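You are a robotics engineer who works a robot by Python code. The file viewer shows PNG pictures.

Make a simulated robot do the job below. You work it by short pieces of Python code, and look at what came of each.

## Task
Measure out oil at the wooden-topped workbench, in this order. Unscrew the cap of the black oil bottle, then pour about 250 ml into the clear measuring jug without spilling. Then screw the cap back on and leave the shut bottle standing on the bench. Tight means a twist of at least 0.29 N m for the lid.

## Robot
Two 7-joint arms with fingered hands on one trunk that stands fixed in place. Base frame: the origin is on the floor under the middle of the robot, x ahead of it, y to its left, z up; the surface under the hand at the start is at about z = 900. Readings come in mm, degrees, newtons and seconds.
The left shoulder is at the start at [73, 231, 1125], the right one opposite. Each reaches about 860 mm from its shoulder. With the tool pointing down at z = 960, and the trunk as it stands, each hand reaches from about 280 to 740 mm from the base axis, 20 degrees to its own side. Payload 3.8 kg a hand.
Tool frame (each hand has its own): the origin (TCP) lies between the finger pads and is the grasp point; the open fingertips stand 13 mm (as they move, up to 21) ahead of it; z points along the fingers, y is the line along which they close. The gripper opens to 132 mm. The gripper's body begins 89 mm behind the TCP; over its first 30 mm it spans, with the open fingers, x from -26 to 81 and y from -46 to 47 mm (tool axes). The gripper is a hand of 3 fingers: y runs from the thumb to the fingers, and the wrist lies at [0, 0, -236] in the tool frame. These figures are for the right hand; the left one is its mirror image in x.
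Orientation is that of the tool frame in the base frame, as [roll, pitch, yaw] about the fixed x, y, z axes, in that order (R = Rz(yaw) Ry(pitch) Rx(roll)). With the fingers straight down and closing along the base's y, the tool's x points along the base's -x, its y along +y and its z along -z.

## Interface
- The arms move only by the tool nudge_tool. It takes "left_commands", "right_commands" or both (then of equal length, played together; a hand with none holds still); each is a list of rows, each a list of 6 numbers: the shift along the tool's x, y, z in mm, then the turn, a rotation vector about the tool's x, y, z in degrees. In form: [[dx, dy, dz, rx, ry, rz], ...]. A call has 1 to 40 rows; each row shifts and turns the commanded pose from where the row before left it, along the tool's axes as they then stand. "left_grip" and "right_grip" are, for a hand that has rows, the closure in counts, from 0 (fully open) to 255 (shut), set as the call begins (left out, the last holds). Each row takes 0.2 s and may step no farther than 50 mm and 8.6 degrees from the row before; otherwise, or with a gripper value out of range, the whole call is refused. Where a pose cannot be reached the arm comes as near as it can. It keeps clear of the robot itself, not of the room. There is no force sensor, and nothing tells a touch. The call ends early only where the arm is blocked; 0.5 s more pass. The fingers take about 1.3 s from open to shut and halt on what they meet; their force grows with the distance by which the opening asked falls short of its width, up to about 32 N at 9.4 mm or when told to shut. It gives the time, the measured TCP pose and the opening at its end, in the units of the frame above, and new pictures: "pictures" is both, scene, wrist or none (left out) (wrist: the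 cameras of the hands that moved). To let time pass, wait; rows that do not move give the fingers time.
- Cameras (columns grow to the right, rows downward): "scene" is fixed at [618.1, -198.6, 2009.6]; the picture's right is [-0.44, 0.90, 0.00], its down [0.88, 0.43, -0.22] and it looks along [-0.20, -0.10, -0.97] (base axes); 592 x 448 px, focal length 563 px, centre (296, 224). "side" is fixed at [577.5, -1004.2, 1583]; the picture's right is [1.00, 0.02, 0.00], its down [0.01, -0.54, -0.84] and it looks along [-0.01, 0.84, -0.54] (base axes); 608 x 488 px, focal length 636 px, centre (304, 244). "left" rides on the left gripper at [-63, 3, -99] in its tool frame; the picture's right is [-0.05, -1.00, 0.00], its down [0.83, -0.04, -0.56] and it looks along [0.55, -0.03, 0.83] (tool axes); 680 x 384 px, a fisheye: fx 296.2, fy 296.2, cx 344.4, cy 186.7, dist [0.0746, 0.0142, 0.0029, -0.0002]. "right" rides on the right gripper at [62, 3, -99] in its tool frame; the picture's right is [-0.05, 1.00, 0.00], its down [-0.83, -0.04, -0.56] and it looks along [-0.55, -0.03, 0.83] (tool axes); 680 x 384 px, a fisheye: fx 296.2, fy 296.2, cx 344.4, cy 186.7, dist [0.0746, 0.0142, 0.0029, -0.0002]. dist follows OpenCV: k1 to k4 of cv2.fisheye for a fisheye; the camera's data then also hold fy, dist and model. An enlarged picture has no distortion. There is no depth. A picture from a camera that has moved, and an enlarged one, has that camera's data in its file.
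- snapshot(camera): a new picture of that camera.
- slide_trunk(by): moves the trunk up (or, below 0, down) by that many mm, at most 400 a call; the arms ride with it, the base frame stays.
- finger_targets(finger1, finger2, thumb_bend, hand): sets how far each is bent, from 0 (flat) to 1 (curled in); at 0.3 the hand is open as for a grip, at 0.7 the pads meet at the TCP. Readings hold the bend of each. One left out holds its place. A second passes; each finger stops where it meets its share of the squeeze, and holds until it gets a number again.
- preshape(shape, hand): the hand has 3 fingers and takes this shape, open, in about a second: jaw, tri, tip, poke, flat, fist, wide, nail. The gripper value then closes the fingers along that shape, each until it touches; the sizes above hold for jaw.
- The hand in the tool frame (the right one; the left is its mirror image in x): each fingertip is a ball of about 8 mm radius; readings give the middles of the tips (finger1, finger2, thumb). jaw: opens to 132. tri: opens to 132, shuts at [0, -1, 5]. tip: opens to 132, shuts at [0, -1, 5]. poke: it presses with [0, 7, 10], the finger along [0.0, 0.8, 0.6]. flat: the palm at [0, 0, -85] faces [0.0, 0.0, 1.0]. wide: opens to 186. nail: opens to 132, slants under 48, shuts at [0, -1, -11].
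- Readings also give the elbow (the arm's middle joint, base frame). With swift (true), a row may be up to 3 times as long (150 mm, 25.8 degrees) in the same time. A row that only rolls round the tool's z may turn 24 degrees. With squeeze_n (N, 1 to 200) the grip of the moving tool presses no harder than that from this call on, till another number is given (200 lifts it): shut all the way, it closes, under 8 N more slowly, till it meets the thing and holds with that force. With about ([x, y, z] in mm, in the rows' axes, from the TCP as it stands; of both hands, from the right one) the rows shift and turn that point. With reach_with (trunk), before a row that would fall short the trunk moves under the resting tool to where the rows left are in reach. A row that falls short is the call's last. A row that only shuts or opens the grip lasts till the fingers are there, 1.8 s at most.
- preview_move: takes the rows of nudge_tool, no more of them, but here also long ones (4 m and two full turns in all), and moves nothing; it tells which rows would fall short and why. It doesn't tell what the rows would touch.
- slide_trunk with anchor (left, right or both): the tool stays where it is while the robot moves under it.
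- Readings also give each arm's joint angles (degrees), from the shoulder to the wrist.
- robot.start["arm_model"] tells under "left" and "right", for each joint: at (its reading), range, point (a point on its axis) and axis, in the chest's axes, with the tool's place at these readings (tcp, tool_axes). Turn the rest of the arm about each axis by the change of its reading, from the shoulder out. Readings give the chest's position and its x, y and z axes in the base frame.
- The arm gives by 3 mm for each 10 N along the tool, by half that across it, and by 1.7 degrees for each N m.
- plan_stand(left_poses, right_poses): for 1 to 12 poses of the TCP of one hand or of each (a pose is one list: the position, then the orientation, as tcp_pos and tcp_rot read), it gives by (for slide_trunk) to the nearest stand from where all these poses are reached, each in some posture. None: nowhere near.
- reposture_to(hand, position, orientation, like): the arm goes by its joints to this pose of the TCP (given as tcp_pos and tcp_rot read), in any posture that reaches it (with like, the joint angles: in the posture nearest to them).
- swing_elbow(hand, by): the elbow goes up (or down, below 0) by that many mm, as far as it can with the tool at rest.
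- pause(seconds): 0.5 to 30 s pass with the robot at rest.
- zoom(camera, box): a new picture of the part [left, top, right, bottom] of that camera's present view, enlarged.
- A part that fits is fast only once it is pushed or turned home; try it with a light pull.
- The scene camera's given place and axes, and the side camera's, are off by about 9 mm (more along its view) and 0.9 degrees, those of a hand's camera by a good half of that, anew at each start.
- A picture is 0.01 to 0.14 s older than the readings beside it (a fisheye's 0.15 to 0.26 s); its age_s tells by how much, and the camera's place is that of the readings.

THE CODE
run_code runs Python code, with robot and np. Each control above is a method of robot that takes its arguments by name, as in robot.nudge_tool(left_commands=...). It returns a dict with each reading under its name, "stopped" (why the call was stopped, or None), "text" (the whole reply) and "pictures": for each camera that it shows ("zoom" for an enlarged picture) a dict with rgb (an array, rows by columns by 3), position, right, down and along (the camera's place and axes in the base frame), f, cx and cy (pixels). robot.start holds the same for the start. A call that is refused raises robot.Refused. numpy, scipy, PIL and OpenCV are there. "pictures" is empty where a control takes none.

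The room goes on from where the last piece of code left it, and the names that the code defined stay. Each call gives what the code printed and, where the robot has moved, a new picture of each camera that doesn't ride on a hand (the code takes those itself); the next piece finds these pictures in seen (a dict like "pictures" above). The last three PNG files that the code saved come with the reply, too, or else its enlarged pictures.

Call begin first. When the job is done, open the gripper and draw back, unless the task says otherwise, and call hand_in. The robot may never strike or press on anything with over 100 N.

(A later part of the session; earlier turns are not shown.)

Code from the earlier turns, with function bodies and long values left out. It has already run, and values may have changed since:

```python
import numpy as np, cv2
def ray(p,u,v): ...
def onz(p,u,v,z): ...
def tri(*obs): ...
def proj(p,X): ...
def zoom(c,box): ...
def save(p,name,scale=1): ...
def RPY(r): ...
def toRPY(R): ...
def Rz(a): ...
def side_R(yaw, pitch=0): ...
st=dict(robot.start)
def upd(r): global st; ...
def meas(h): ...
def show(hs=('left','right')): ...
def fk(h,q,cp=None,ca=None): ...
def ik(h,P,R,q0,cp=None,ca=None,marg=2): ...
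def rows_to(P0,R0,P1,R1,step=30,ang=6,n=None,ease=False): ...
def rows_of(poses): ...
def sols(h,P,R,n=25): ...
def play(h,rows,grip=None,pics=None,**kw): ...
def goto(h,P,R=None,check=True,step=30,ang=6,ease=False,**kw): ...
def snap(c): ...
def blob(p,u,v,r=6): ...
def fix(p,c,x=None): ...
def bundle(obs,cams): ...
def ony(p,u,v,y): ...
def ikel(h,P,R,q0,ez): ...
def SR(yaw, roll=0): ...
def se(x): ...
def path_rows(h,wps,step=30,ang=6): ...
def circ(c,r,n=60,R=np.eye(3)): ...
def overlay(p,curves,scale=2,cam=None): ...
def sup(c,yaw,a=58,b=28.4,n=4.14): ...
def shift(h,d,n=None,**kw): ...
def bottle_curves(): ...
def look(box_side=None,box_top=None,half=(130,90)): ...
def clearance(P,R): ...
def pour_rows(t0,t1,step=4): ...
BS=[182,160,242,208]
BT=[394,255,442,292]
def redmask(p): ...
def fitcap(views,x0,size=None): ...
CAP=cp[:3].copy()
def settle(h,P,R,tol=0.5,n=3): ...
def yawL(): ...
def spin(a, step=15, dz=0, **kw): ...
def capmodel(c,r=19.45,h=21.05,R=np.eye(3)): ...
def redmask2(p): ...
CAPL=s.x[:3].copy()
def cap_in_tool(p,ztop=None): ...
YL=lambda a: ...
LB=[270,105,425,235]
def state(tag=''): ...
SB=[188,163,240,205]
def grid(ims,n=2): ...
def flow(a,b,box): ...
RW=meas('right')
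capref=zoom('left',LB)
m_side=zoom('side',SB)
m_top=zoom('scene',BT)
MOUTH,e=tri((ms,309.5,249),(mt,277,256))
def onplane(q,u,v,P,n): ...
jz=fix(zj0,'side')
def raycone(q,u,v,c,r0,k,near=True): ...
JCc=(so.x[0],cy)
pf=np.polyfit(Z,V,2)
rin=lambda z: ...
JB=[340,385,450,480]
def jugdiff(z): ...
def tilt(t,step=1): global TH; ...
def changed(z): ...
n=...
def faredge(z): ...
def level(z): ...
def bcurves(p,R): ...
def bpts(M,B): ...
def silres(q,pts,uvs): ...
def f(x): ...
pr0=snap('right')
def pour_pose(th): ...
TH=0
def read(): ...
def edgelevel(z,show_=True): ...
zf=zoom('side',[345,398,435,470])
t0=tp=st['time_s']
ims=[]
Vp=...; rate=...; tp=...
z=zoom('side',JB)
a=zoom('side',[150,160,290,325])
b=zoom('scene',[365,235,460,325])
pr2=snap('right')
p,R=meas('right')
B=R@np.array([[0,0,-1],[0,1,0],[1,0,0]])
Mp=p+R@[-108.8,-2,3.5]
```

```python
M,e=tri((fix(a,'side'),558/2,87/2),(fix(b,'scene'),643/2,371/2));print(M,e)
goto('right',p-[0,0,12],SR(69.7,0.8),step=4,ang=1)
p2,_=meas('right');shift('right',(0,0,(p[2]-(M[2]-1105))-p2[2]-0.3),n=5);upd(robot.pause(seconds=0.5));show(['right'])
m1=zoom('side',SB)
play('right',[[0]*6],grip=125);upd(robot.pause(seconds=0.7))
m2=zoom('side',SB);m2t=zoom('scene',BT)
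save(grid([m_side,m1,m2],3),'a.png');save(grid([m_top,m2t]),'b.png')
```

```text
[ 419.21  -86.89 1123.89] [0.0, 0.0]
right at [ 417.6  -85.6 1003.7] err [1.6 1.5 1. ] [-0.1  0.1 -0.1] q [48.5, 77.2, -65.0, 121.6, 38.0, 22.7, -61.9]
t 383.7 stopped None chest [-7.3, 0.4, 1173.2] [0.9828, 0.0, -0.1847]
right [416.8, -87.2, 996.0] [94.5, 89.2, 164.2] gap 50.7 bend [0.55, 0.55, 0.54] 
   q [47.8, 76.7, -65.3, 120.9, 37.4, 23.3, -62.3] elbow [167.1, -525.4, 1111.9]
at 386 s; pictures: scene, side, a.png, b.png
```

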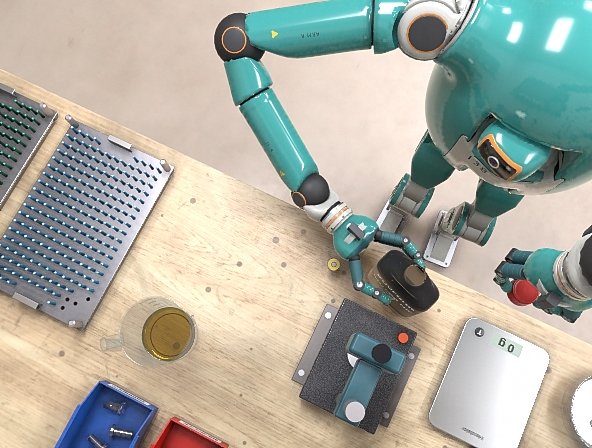

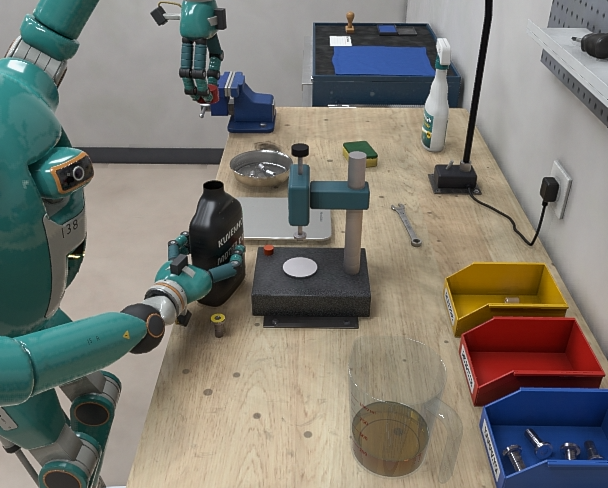

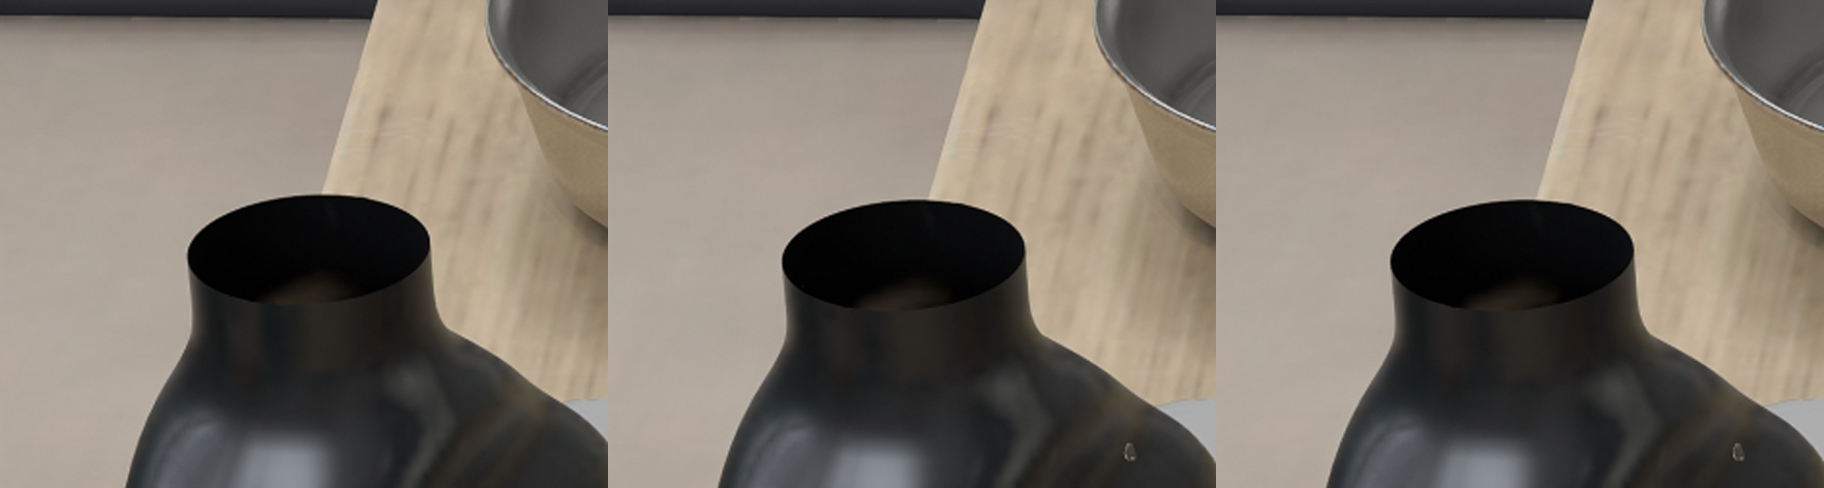

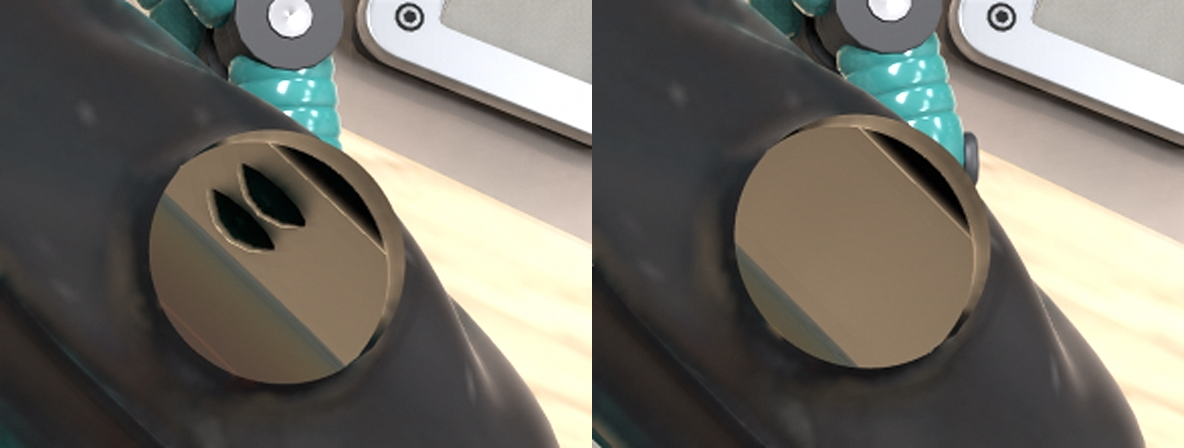

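```python
M2,e=tri((fix(m2,'side'),1512.5-1216,254.5),(fix(m2t,'scene'),862-592,241));print('mouth',M2,e,M2-MOUTH)
print('level now',[onplane(fix(m2t,'scene'),u-592,v,M2+27*n,n).round(1) for u,v in[(745,255),(800,310),(850,360)]])
goto('right',np.array([417.3,-86.5,1008])+(M2-MOUTH)*[1,1,0],SR(69.7),step=4,ang=1)
play('right',[[0]*6],grip=255);upd(robot.pause(seconds=0.7));show(['right']);print(st['right_fingertips'])
m3=zoom('side',SB);m3t=zoom('scene',BT)
print(flow(m2,m3,(160,180,450,330)),flow(m2t,m3t,(130,100,410,380)))
save(grid([m2,m3]),'a.png');save(grid([m2t,m3t]),'b.png')
```

```text
mouth [ 420.23  -85.28 1104.9 ] [0.2, 0.2] [-1.53 -1.59 -0.06]
Traceback (most recent call last):
  File "code64", line 3, in <module>
    print('level now',[onplane(fix(m2t,'scene'),u-592,v,M2+27*n,n).round(1) for u,v in[(745,255),(800,310),(850,360)]])
                                                        ~~^~~~~
ValueError: operands could not be broadcast together with shapes (3,) (54,)
at 386 s; pictures: none, as the robot has not moved
```

```python
nn=RW[1][:,1]
print('level now',[onplane(fix(m2t,'scene'),u-592,v,M2+27*nn,nn).round(1) for u,v in[(745,255),(800,310),(850,360)]])
goto('right',np.array([417.3,-86.5,1008])+(M2-MOUTH)*[1,1,0],SR(69.7),step=4,ang=1)
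play('right',[[0]*6],grip=255);upd(robot.pause(seconds=0.7));show(['right']);print(st['right_fingertips'])
m3=zoom('side',SB);m3t=zoom('scene',BT)
print(flow(m2,m3,(160,180,450,330)),flow(m2t,m3t,(130,100,410,380)))
save(grid([m2,m3]),'a.png');save(grid([m2t,m3t]),'b.png')
```

```text
level now [array([394.2, -79.6, 943.3]), array([398.3, -68.5, 942.6]), array([402. , -58.3, 941.9])]
right at [ 416.8  -87.9 1008. ] err [1.  0.2 0. ] [-0.   0.1 -0.1] q [48.3, 78.2, -64.4, 122.2, 37.6, 22.9, -61.5]
t 388.7 stopped None chest [-7.2, 0.4, 1173.2] [0.9827, 0.0, -0.1849]
right [416.9, -87.8, 1007.9] [122.0, 89.9, -168.4] gap 51.6 bend [0.54, 0.54, 0.54] 
   q [48.3, 78.2, -64.4, 122.1, 37.6, 22.9, -61.6] elbow [163.6, -529.5, 1121.2]
[[12.4, 34.4, 5.2], [-11.7, 34.7, 5.7], [0.0, -33.1, 3.3]]
(0, 2, 1.0) (-4, -1, 0.83)
at 389 s; pictures: scene, side, a.png, b.png
```

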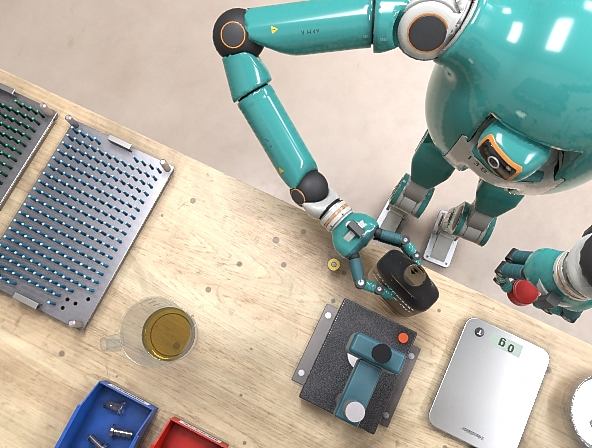

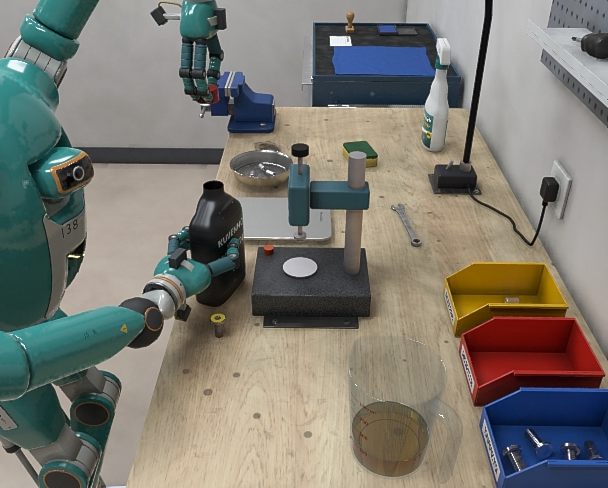

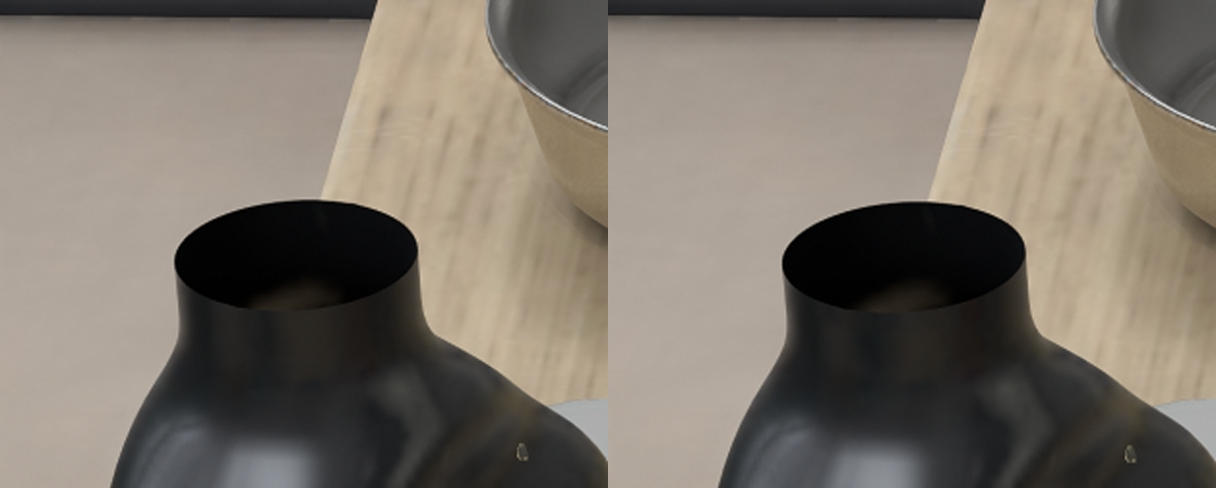

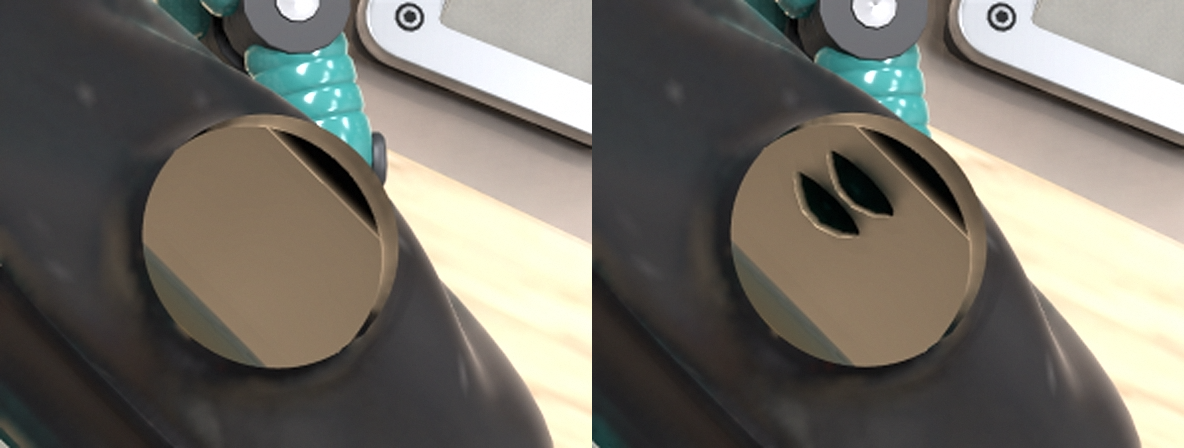

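```python
M3,e=tri((fix(m3,'side'),296.5,256.5),(fix(m3t,'scene'),266,240));print(M3)
TL=CAPL+(M3-CAP)*[1,1,0];print(TL)
goto('left',(TL[0],TL[1],1190),YL(165),step=15)
settle('left',np.array([TL[0],TL[1],1150]),YL(165),n=2)
settle('left',np.array([TL[0],TL[1],1136]),YL(165),n=3)
c_s=zoom('side',SB);c_t=zoom('scene',BT);c_l=zoom('left',LB)
zc=1119.9+(1136-1124)
save(grid([overlay(c_s,[capmodel((M3[0],M3[1],zc)),circ(M3,16.9)],1,'side'),cv2.resize(overlay(c_t,[capmodel((M3[0],M3[1],zc))],1,'scene'),(608,488))]),'a.png',1.3);save(grid([capref,c_l]),'b.png')
```

```text
[ 420.31  -85.8  1104.86]
[ 417.56  -81.8  1129.31]
left at [ 419.1  -82.  1190.1] err [ 1.5 -0.2  0.1] [-0.1 -0.5 -0.2] q [148.8, 25.2, -109.2, 68.9, -33.5, 84.1, 134.5]
left at [ 416.2  -83.4 1148.9] err [-1.4 -1.6 -1.1] [ 0.   0.1 -0.3] q [147.4, 24.9, -111.3, 74.0, -33.7, 78.1, 135.6]
left at [ 417.7  -81.8 1136.2] err [ 0.1 -0.   0.2] [ 0.6 -0.1  0.1] q [147.0, 24.3, -111.9, 75.3, -34.4, 76.5, 136.8]
at 399 s; pictures: scene, side, a.png, b.png
```

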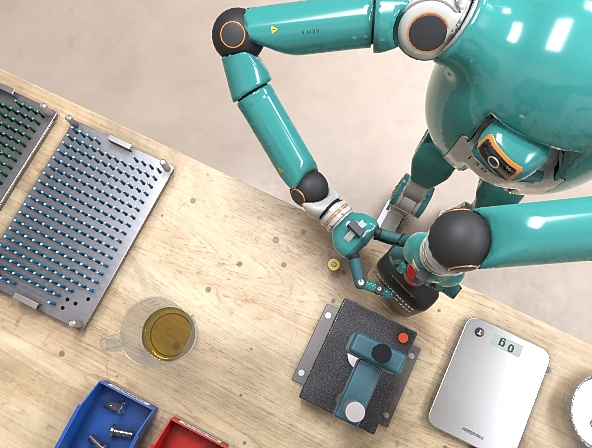

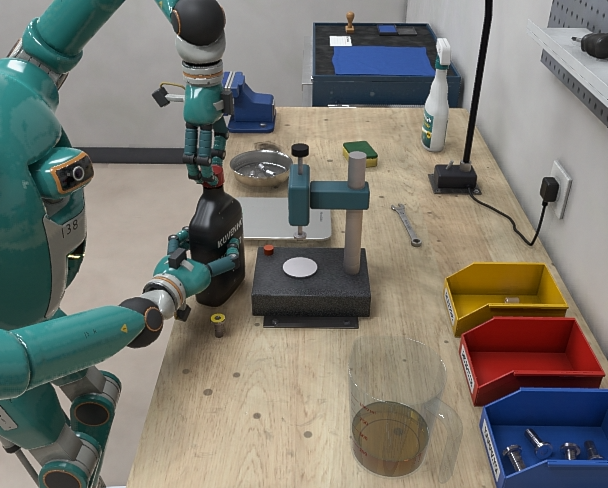

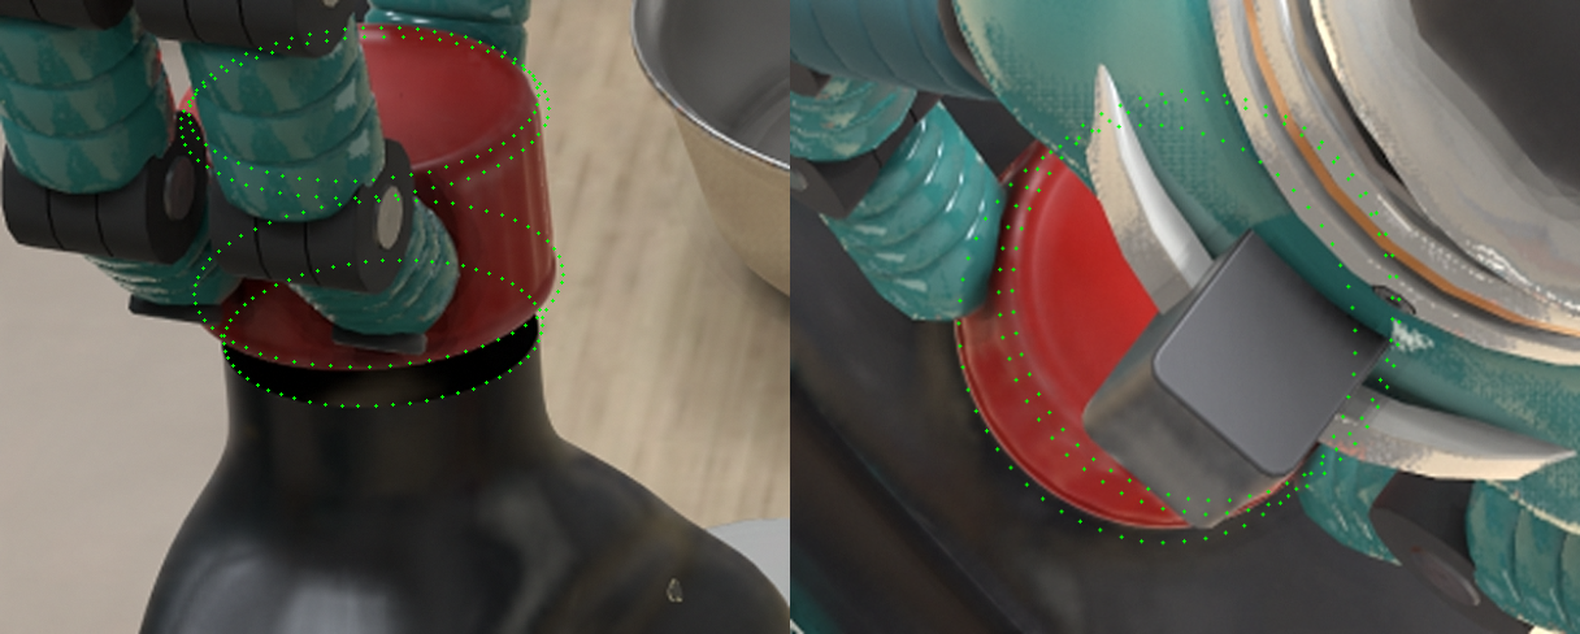

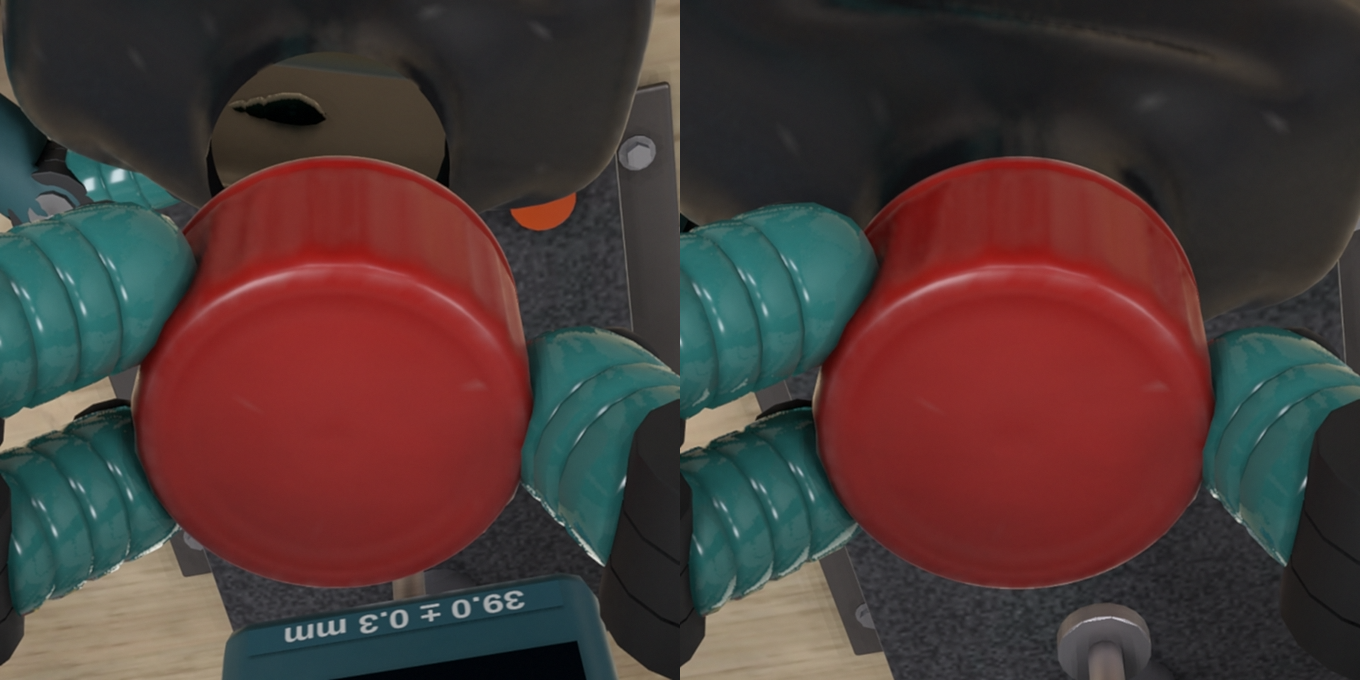

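```python
shift('left',(1.1,0.5,-3),n=3);upd(robot.pause(seconds=0.5));state('a');ims=[zoom('side',SB)]
for d in (3,2.5,2):
    play('left',[[0,0,d/3,0,0,0]]*3);upd(robot.pause(seconds=0.5));state(d);ims.append(zoom('side',SB))
    print('cap',flow(ims[-2],ims[-1],(290,45,440,260)),'bottle',flow(ims[0],ims[-1],(110,350,560,440)))
save(grid([overlay(i,[capmodel((M3[0],M3[1],1119.9))],1,'side') for i in ims]),'a.png');save(grid([capref,zoom('left',LB)]),'b.png')
```

```text
a L [417.5, -81.3, 1132.6] yaw 165.1 q7 136.8 gap 31.4 [[-11.5, 22.0, 4.8], [11.6, 22.5, 4.4], [0.5, -24.0, 3.0]] | R [416.5, -87.9, 1007.8] 51.6 [[12.4, 34.4, 5.2], [-11.7, 34.7, 5.7], [0.0, -33.1, 3.3]]
3 L [419.2, -81.1, 1130.4] yaw 165.2 q7 136.9 gap 31.4 [[-11.5, 22.0, 4.8], [11.6, 22.5, 4.4], [0.5, -24.0, 3.0]] | R [416.5, -87.9, 1007.8] 51.6 [[12.4, 34.4, 5.2], [-11.7, 34.7, 5.7], [0.0, -33.1, 3.3]]
cap (-1, 19, 0.99) bottle (0, 0, 1.0)
2.5 L [418.9, -84.0, 1127.7] yaw 165.2 q7 137.0 gap 31.4 [[-11.5, 22.0, 4.8], [11.6, 22.5, 4.4], [0.5, -24.0, 3.0]] | R [416.7, -88.1, 1007.9] 51.2 [[12.4, 34.4, 5.2], [-11.7, 34.7, 5.7], [0.3, -34.2, 2.9]]
cap (6, 17, 0.99) bottle (3, 1, 1.0)
2 L [417.6, -82.3, 1125.7] yaw 165.2 q7 137.0 gap 31.4 [[-11.4, 21.4, 5.1], [11.6, 22.5, 4.4], [0.5, -24.0, 3.0]] | R [416.7, -87.9, 1007.9] 51.2 [[12.4, 34.4, 5.2], [-11.7, 34.7, 5.7], [0.3, -34.2, 2.9]]
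cap (-2, 7, 0.98) bottle (3, 0, 1.0)
at 404 s; pictures: scene, side, a.png, b.png
```

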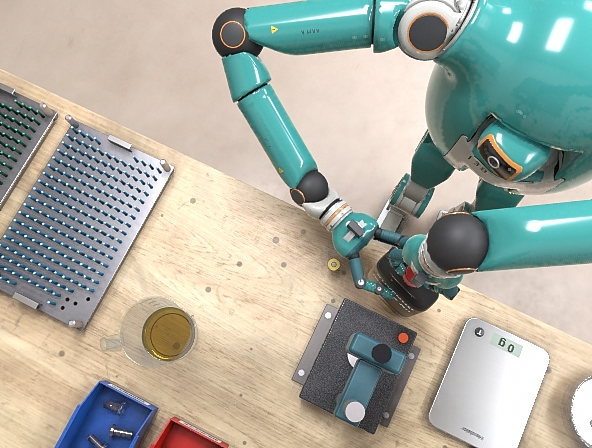

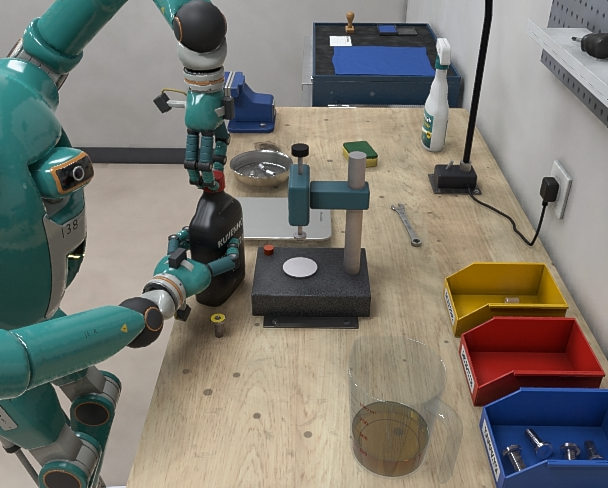

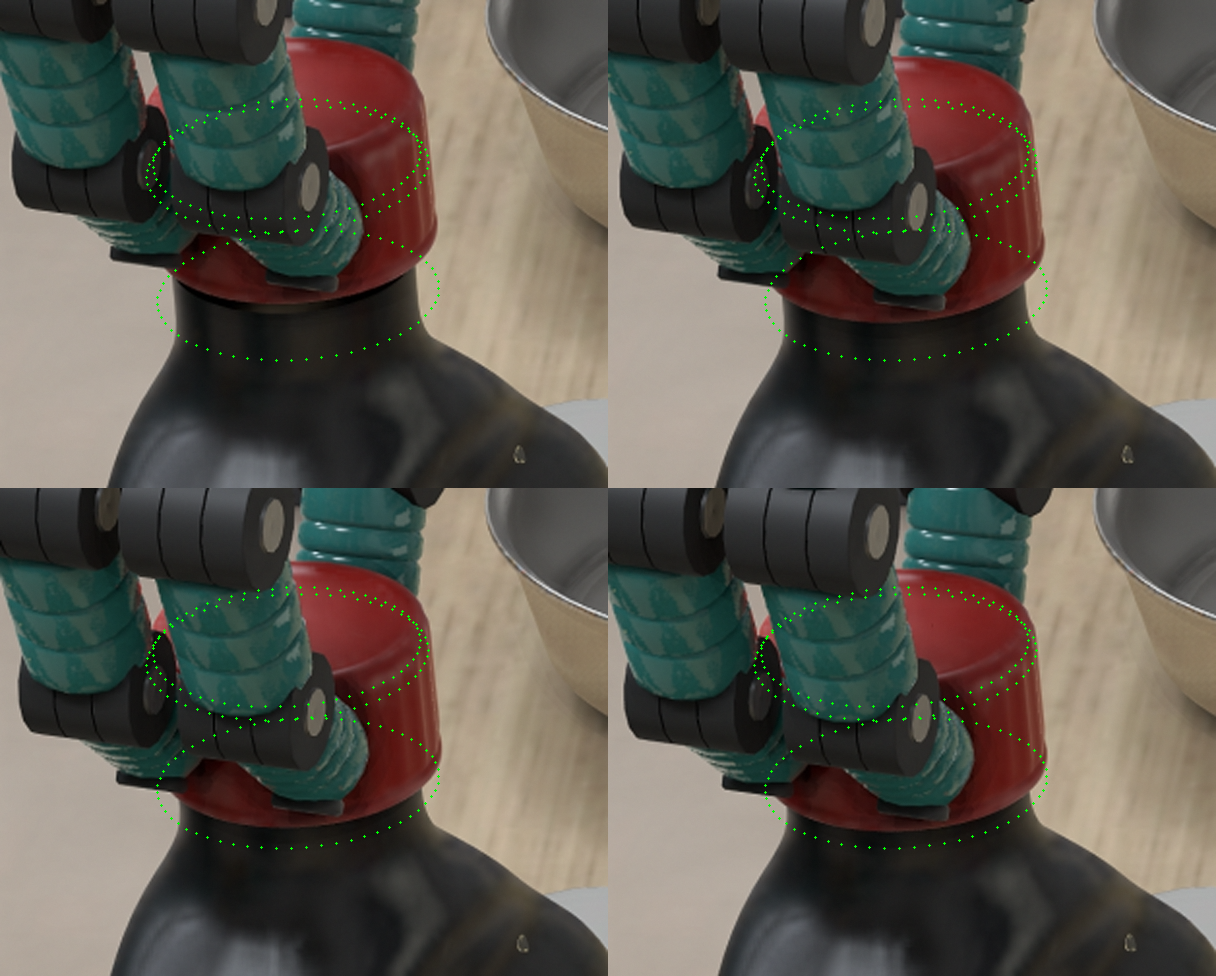

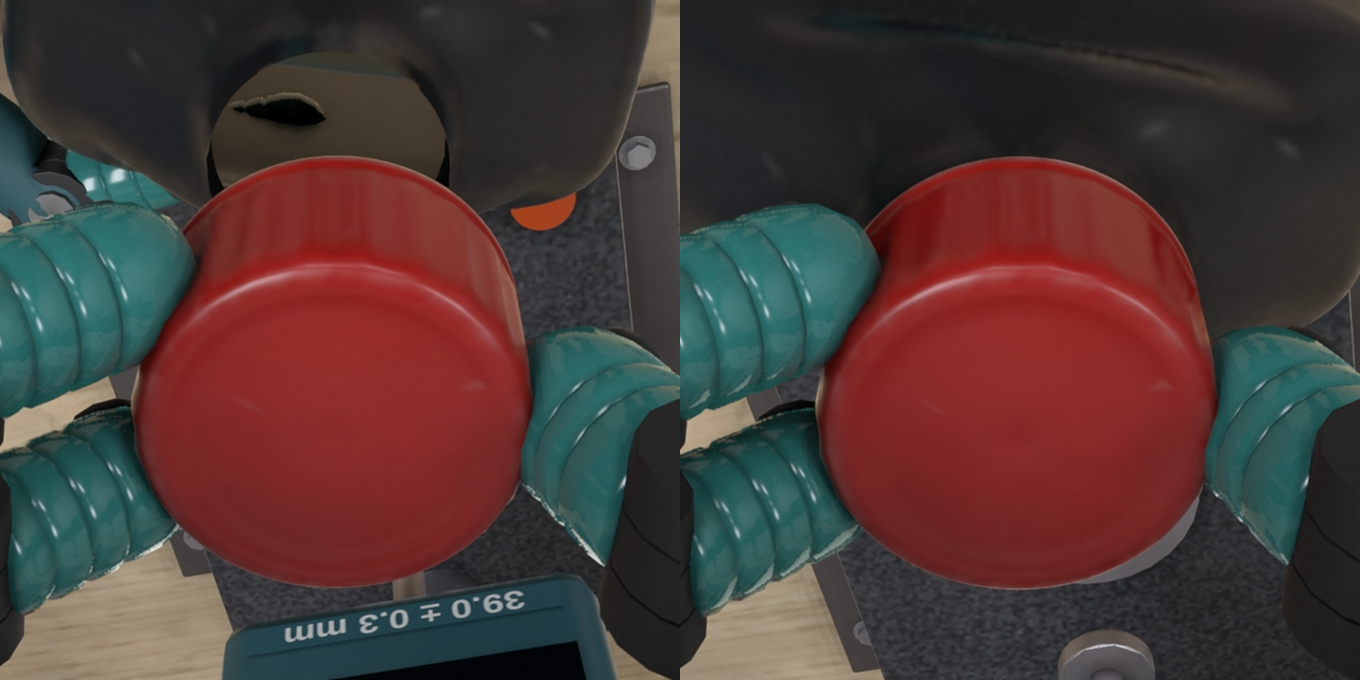

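```python
def hp(z):
    g=z['rgb'][...,1].astype(np.float32)+z['rgb'][...,2];return cv2.GaussianBlur(g,(0,0),1.5)-cv2.GaussianBlur(g,(0,0),7)
HP0=hp(capref)
def capmarks(z):
    H=hp(z);out=[]
    for (u,v) in((248,405),(472,385)):
        r=cv2.matchTemplate(H[v-50:v+50,u-30:u+30],HP0[v-12:v+12,u-18:u+18],cv2.TM_CCOEFF_NORMED);_,mx,_,l=cv2.minMaxLoc(r);out.append((l[0]-12,l[1]-38,round(mx,2)))
    return out,round(np.degrees((out[1][1]-out[0][1])/0.82/225),1)
def wrap(a): return (a+180)%360-180
play('left',[[0,0,0.8,0,0,0],[0]*6]);upd(robot.pause(seconds=0.5))
Y0=165.0;turned=0;sims=[];lims=[];rz0=snap('right')
def turn(a,step=8,dz=None):
    global turned
    spin(-a,step=step,dz=-3.0*a/360 if dz is None else dz);turned+=a;upd(robot.pause(seconds=0.5))
    zl=zoom('left',LB);lims.append(zl);sims.append(zoom('side',SB));lag=wrap(yawL()-(Y0-turned));m=capmarks(zl)
    print(turned,'lag',round(lag,1),'marks',m,'L',st['left_tcp_pos'],'q7',st['left_joint angles'][6],'R',st['right_tcp_pos'],st['right_fingertips'])
    return lag,m[1]
for a_ in (45,45,45,45,30,20):
    lag,m=turn(a_)
    if lag>0.8: break
save(grid([overlay(i,[capmodel((M3[0],M3[1],1119.9))],1,'side') for i in sims],3),'a.png',0.8);save(grid(lims,3),'b.png',0.7)
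```

```text
45 lag 0.2 marks ([(6, 4, 0.98), (6, 0, 0.99)], np.float64(-1.2)) L [418.1, -82.7, 1125.1] q7 97.4 R [416.6, -88.0, 1007.8] [[12.4, 34.4, 5.2], [-11.7, 34.7, 5.7], [0.4, -32.7, 2.8]]
90 lag 0.1 marks ([(4, 3, 0.93), (4, 1, 0.89)], np.float64(-0.6)) L [418.1, -82.4, 1124.7] q7 55.9 R [416.6, -87.8, 1007.8] [[12.4, 34.4, 5.2], [-11.7, 34.7, 5.7], [0.4, -32.7, 2.8]]
135 lag -0.1 marks ([(4, 5, 0.96), (2, 2, 0.52)], np.float64(-0.9)) L [417.2, -82.1, 1123.7] q7 14.2 R [416.7, -87.9, 1007.8] [[12.4, 34.4, 5.2], [-11.7, 34.7, 5.7], [0.4, -34.1, 3.0]]
180 lag -0.1 marks ([(5, 4, 0.99), (6, 1, 0.81)], np.float64(-0.9)) L [417.0, -82.3, 1123.3] q7 -28.4 R [416.7, -88.1, 1007.9] [[12.4, 34.4, 5.2], [-11.7, 34.7, 5.7], [0.4, -34.1, 3.0]]
210 lag -0.3 marks ([(6, 5, 0.97), (-12, -37, 0.47)], np.float64(-13.0)) L [418.0, -82.8, 1124.5] q7 -57.3 R [416.5, -87.8, 1007.9] [[12.4, 34.4, 5.2], [-11.7, 34.7, 5.7], [0.4, -34.1, 3.0]]
230 lag 0.2 marks ([(4, 4, 0.97), (3, 2, 0.69)], np.float64(-0.6)) L [419.2, -83.1, 1123.6] q7 -76.3 R [416.8, -87.9, 1007.9] [[12.4, 34.4, 5.2], [-11.7, 34.7, 5.7], [0.4, -34.1, 3.0]]
at 416 s; pictures: scene, side, a.png, b.png
```

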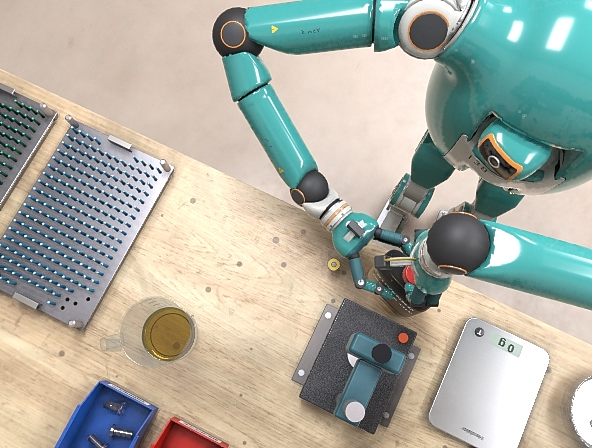

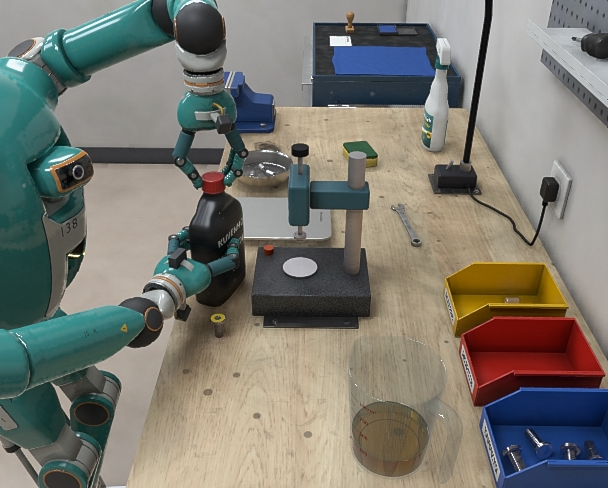

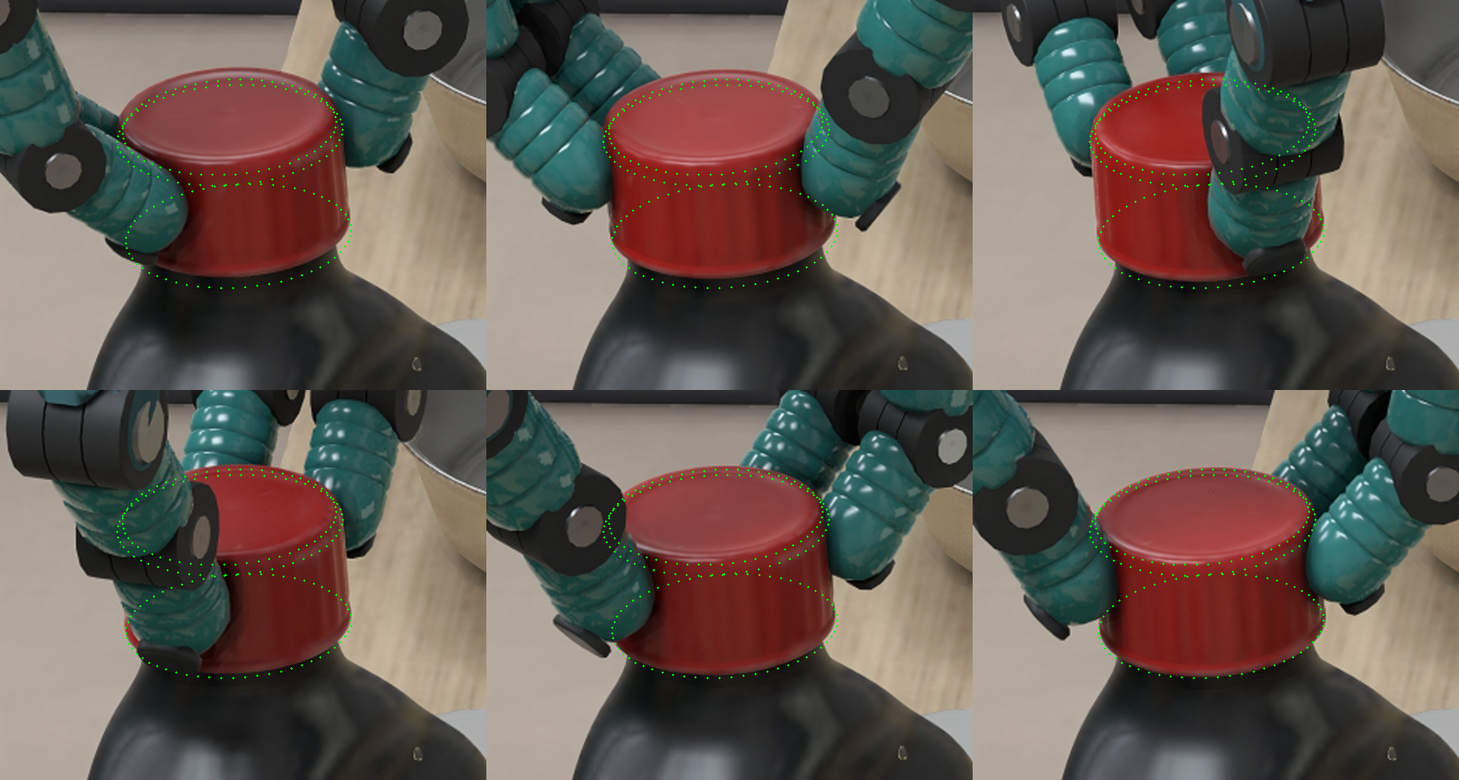

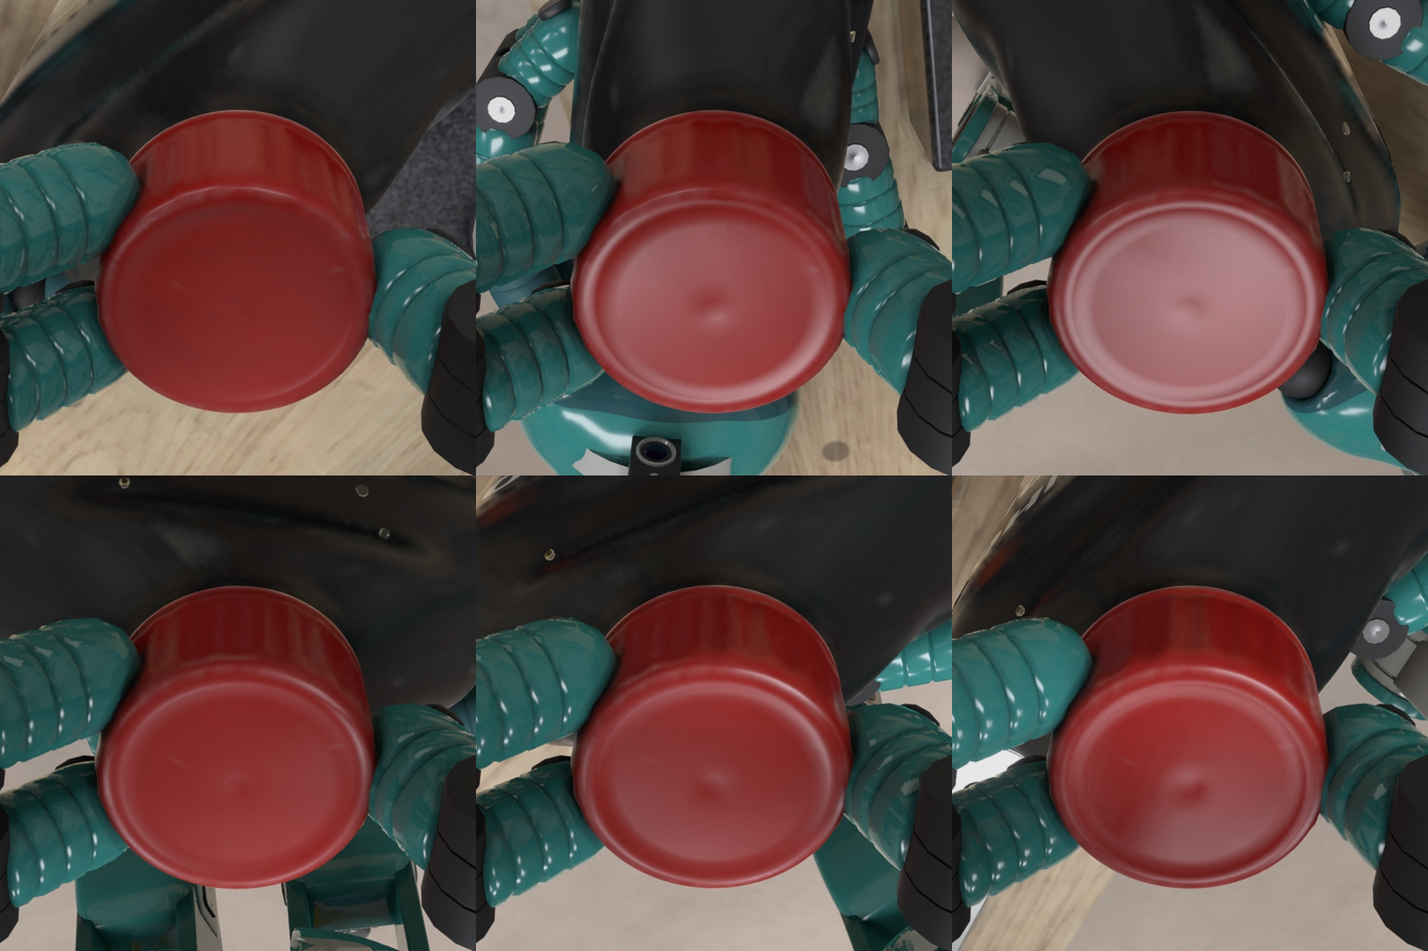

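```python
sims=[];lims=[];rims=[snap('right')['rgb'][:,150:530]]
for i in range(9):
    lag,m=turn(10,step=3.4);rims.append(snap('right')['rgb'][:,150:530])
    if lag>1.0 or (-12<m<-5) or st['left_joint angles'][6]<-160: break
save(grid([overlay(i,[capmodel((M3[0],M3[1],1119.9))],1,'side') for i in sims[-3:]],3),'a.png',0.8);save(grid(lims[-3:],3),'b.png',0.7);save(np.hstack(rims[:1]+rims[-3:]),'c.png')
```

```text
240 lag 0.2 marks ([(5, 5, 0.95), (2, 2, 0.72)], np.float64(-0.9)) L [419.0, -83.0, 1123.4] q7 -85.9 R [416.7, -87.8, 1007.8] [[12.4, 34.4, 5.2], [-11.7, 34.7, 5.7], [0.4, -34.1, 3.0]]
250 lag 0.1 marks ([(4, 6, 0.99), (6, 0, 0.83)], np.float64(-1.9)) L [419.5, -83.0, 1123.3] q7 -95.9 R [416.9, -87.8, 1007.9] [[12.4, 34.4, 5.2], [-11.7, 34.7, 5.7], [0.4, -34.1, 3.0]]
260 lag 0.8 marks ([(2, 7, 0.98), (3, -2, 0.95)], np.float64(-2.8)) L [419.0, -82.9, 1123.2] q7 -105.1 R [416.8, -87.8, 1007.9] [[12.4, 34.4, 5.2], [-11.7, 34.7, 5.7], [-0.7, -32.9, 3.0]]
270 lag 1.0 marks ([(2, 8, 0.97), (1, -7, 0.95)], np.float64(-4.7)) L [419.2, -82.9, 1123.3] q7 -114.5 R [417.1, -88.0, 1007.9] [[12.4, 34.4, 5.2], [-11.7, 34.7, 5.7], [-0.7, -32.9, 3.0]]
280 lag 1.5 marks ([(1, 10, 0.96), (-1, -9, 0.94)], np.float64(-5.9)) L [417.5, -81.6, 1123.5] q7 -123.8 R [416.4, -89.0, 1007.8] [[12.4, 34.4, 5.2], [-11.7, 34.7, 5.7], [-0.7, -32.9, 3.0]]
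at 423 s; pictures: scene, side, a.png, b.png, c.png
```

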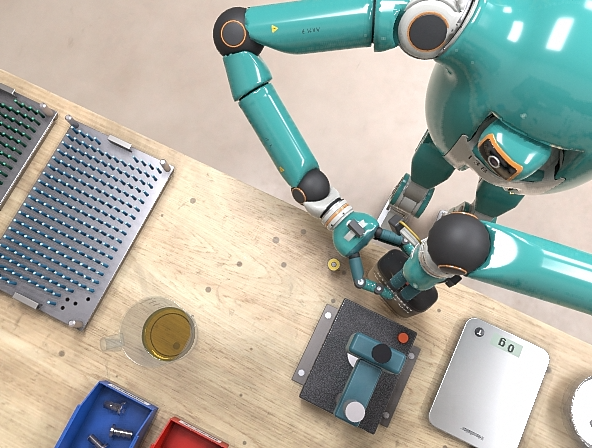

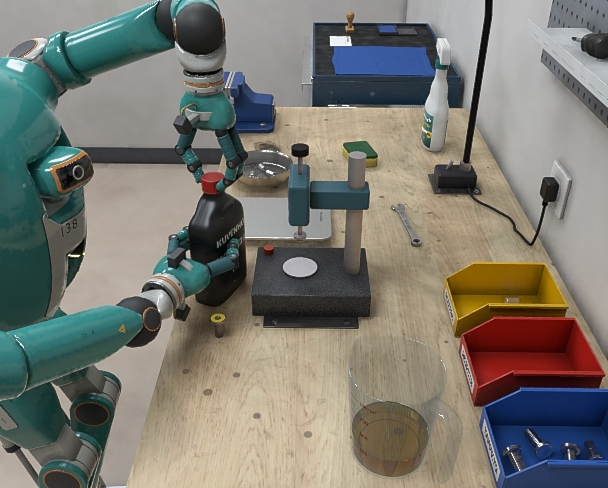

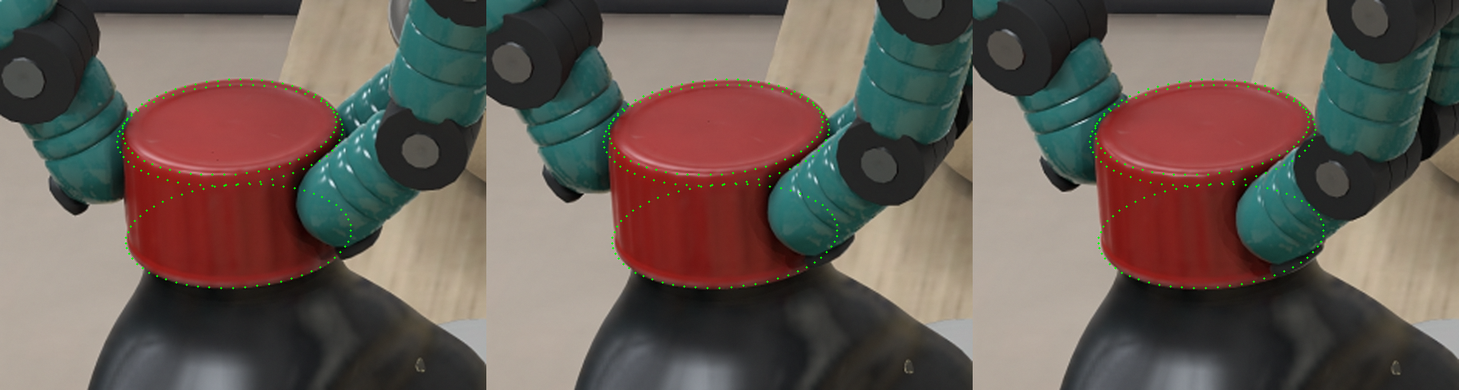

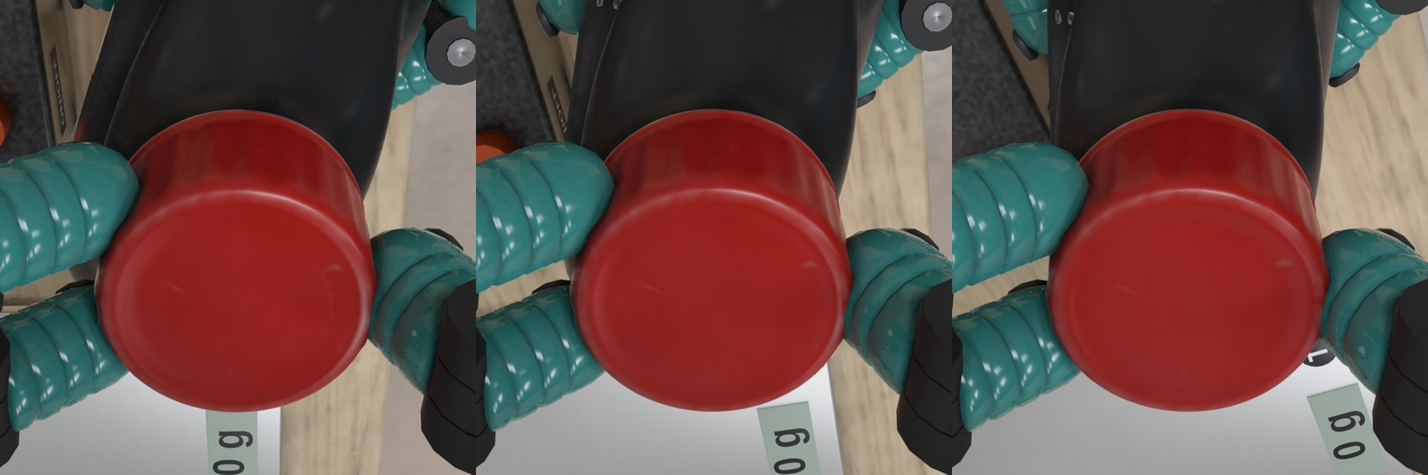

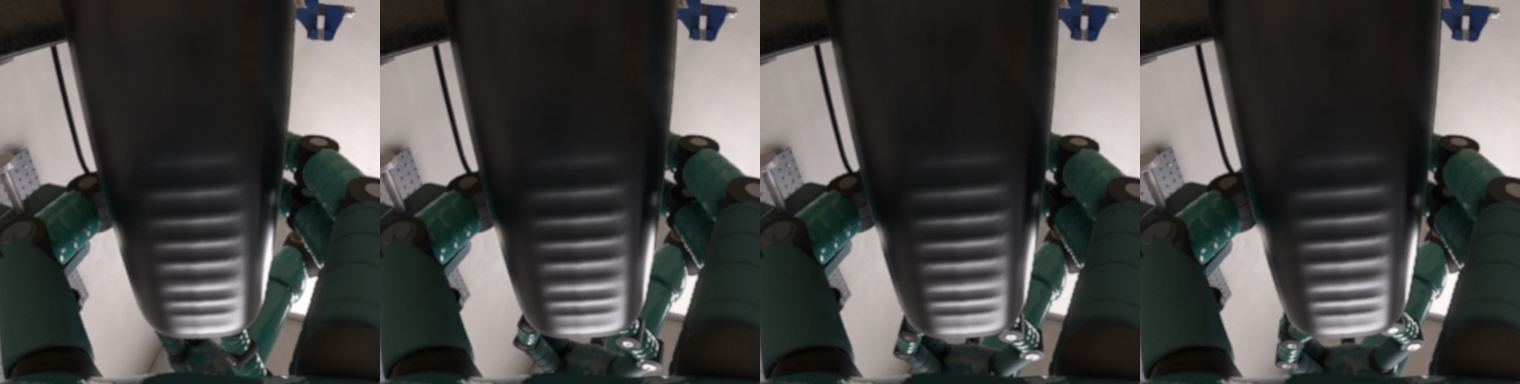

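```python
play('left',[[0]*6],grip=110);upd(robot.pause(seconds=0.5));print('yaw lag after release',round(wrap(yawL()-(Y0-turned)),1))
play('left',[[0,0,-10,0,0,0]]*6)
goto('left',(370,110,1290),YL(-40),step=20)
play('right',[[0]*6],grip=125);upd(robot.pause(seconds=0.7))
a,b=zoom('side',BS),zoom('scene',BT);cp2,e=fitcap([(a,'side'),(b,'scene')],[420,-85,1120]);print('cap now',cp2,e,'at first',CAP)
c=zoom('scene',[365,235,460,325]);p,R=meas('right')
save(a,'a.png');save(overlay(c,[sup((cp2[0],cp2[1],1035),69.7)],2,'scene'),'b.png')
```

```text
yaw lag after release 0.3
left at [ 371.2  111.8 1288.3] err [ 1.2  1.8 -1.7] [-0.1 -0.2 -0.1] q [140.7, 59.0, -80.9, 88.8, -48.1, 108.2, -63.2]
cap now [ 420.32  -85.94 1119.92   19.44   21.07] 0.16017838358283013 at first [ 421.37  -83.32 1119.88]
at 432 s; pictures: scene, side, a.png, b.png
```

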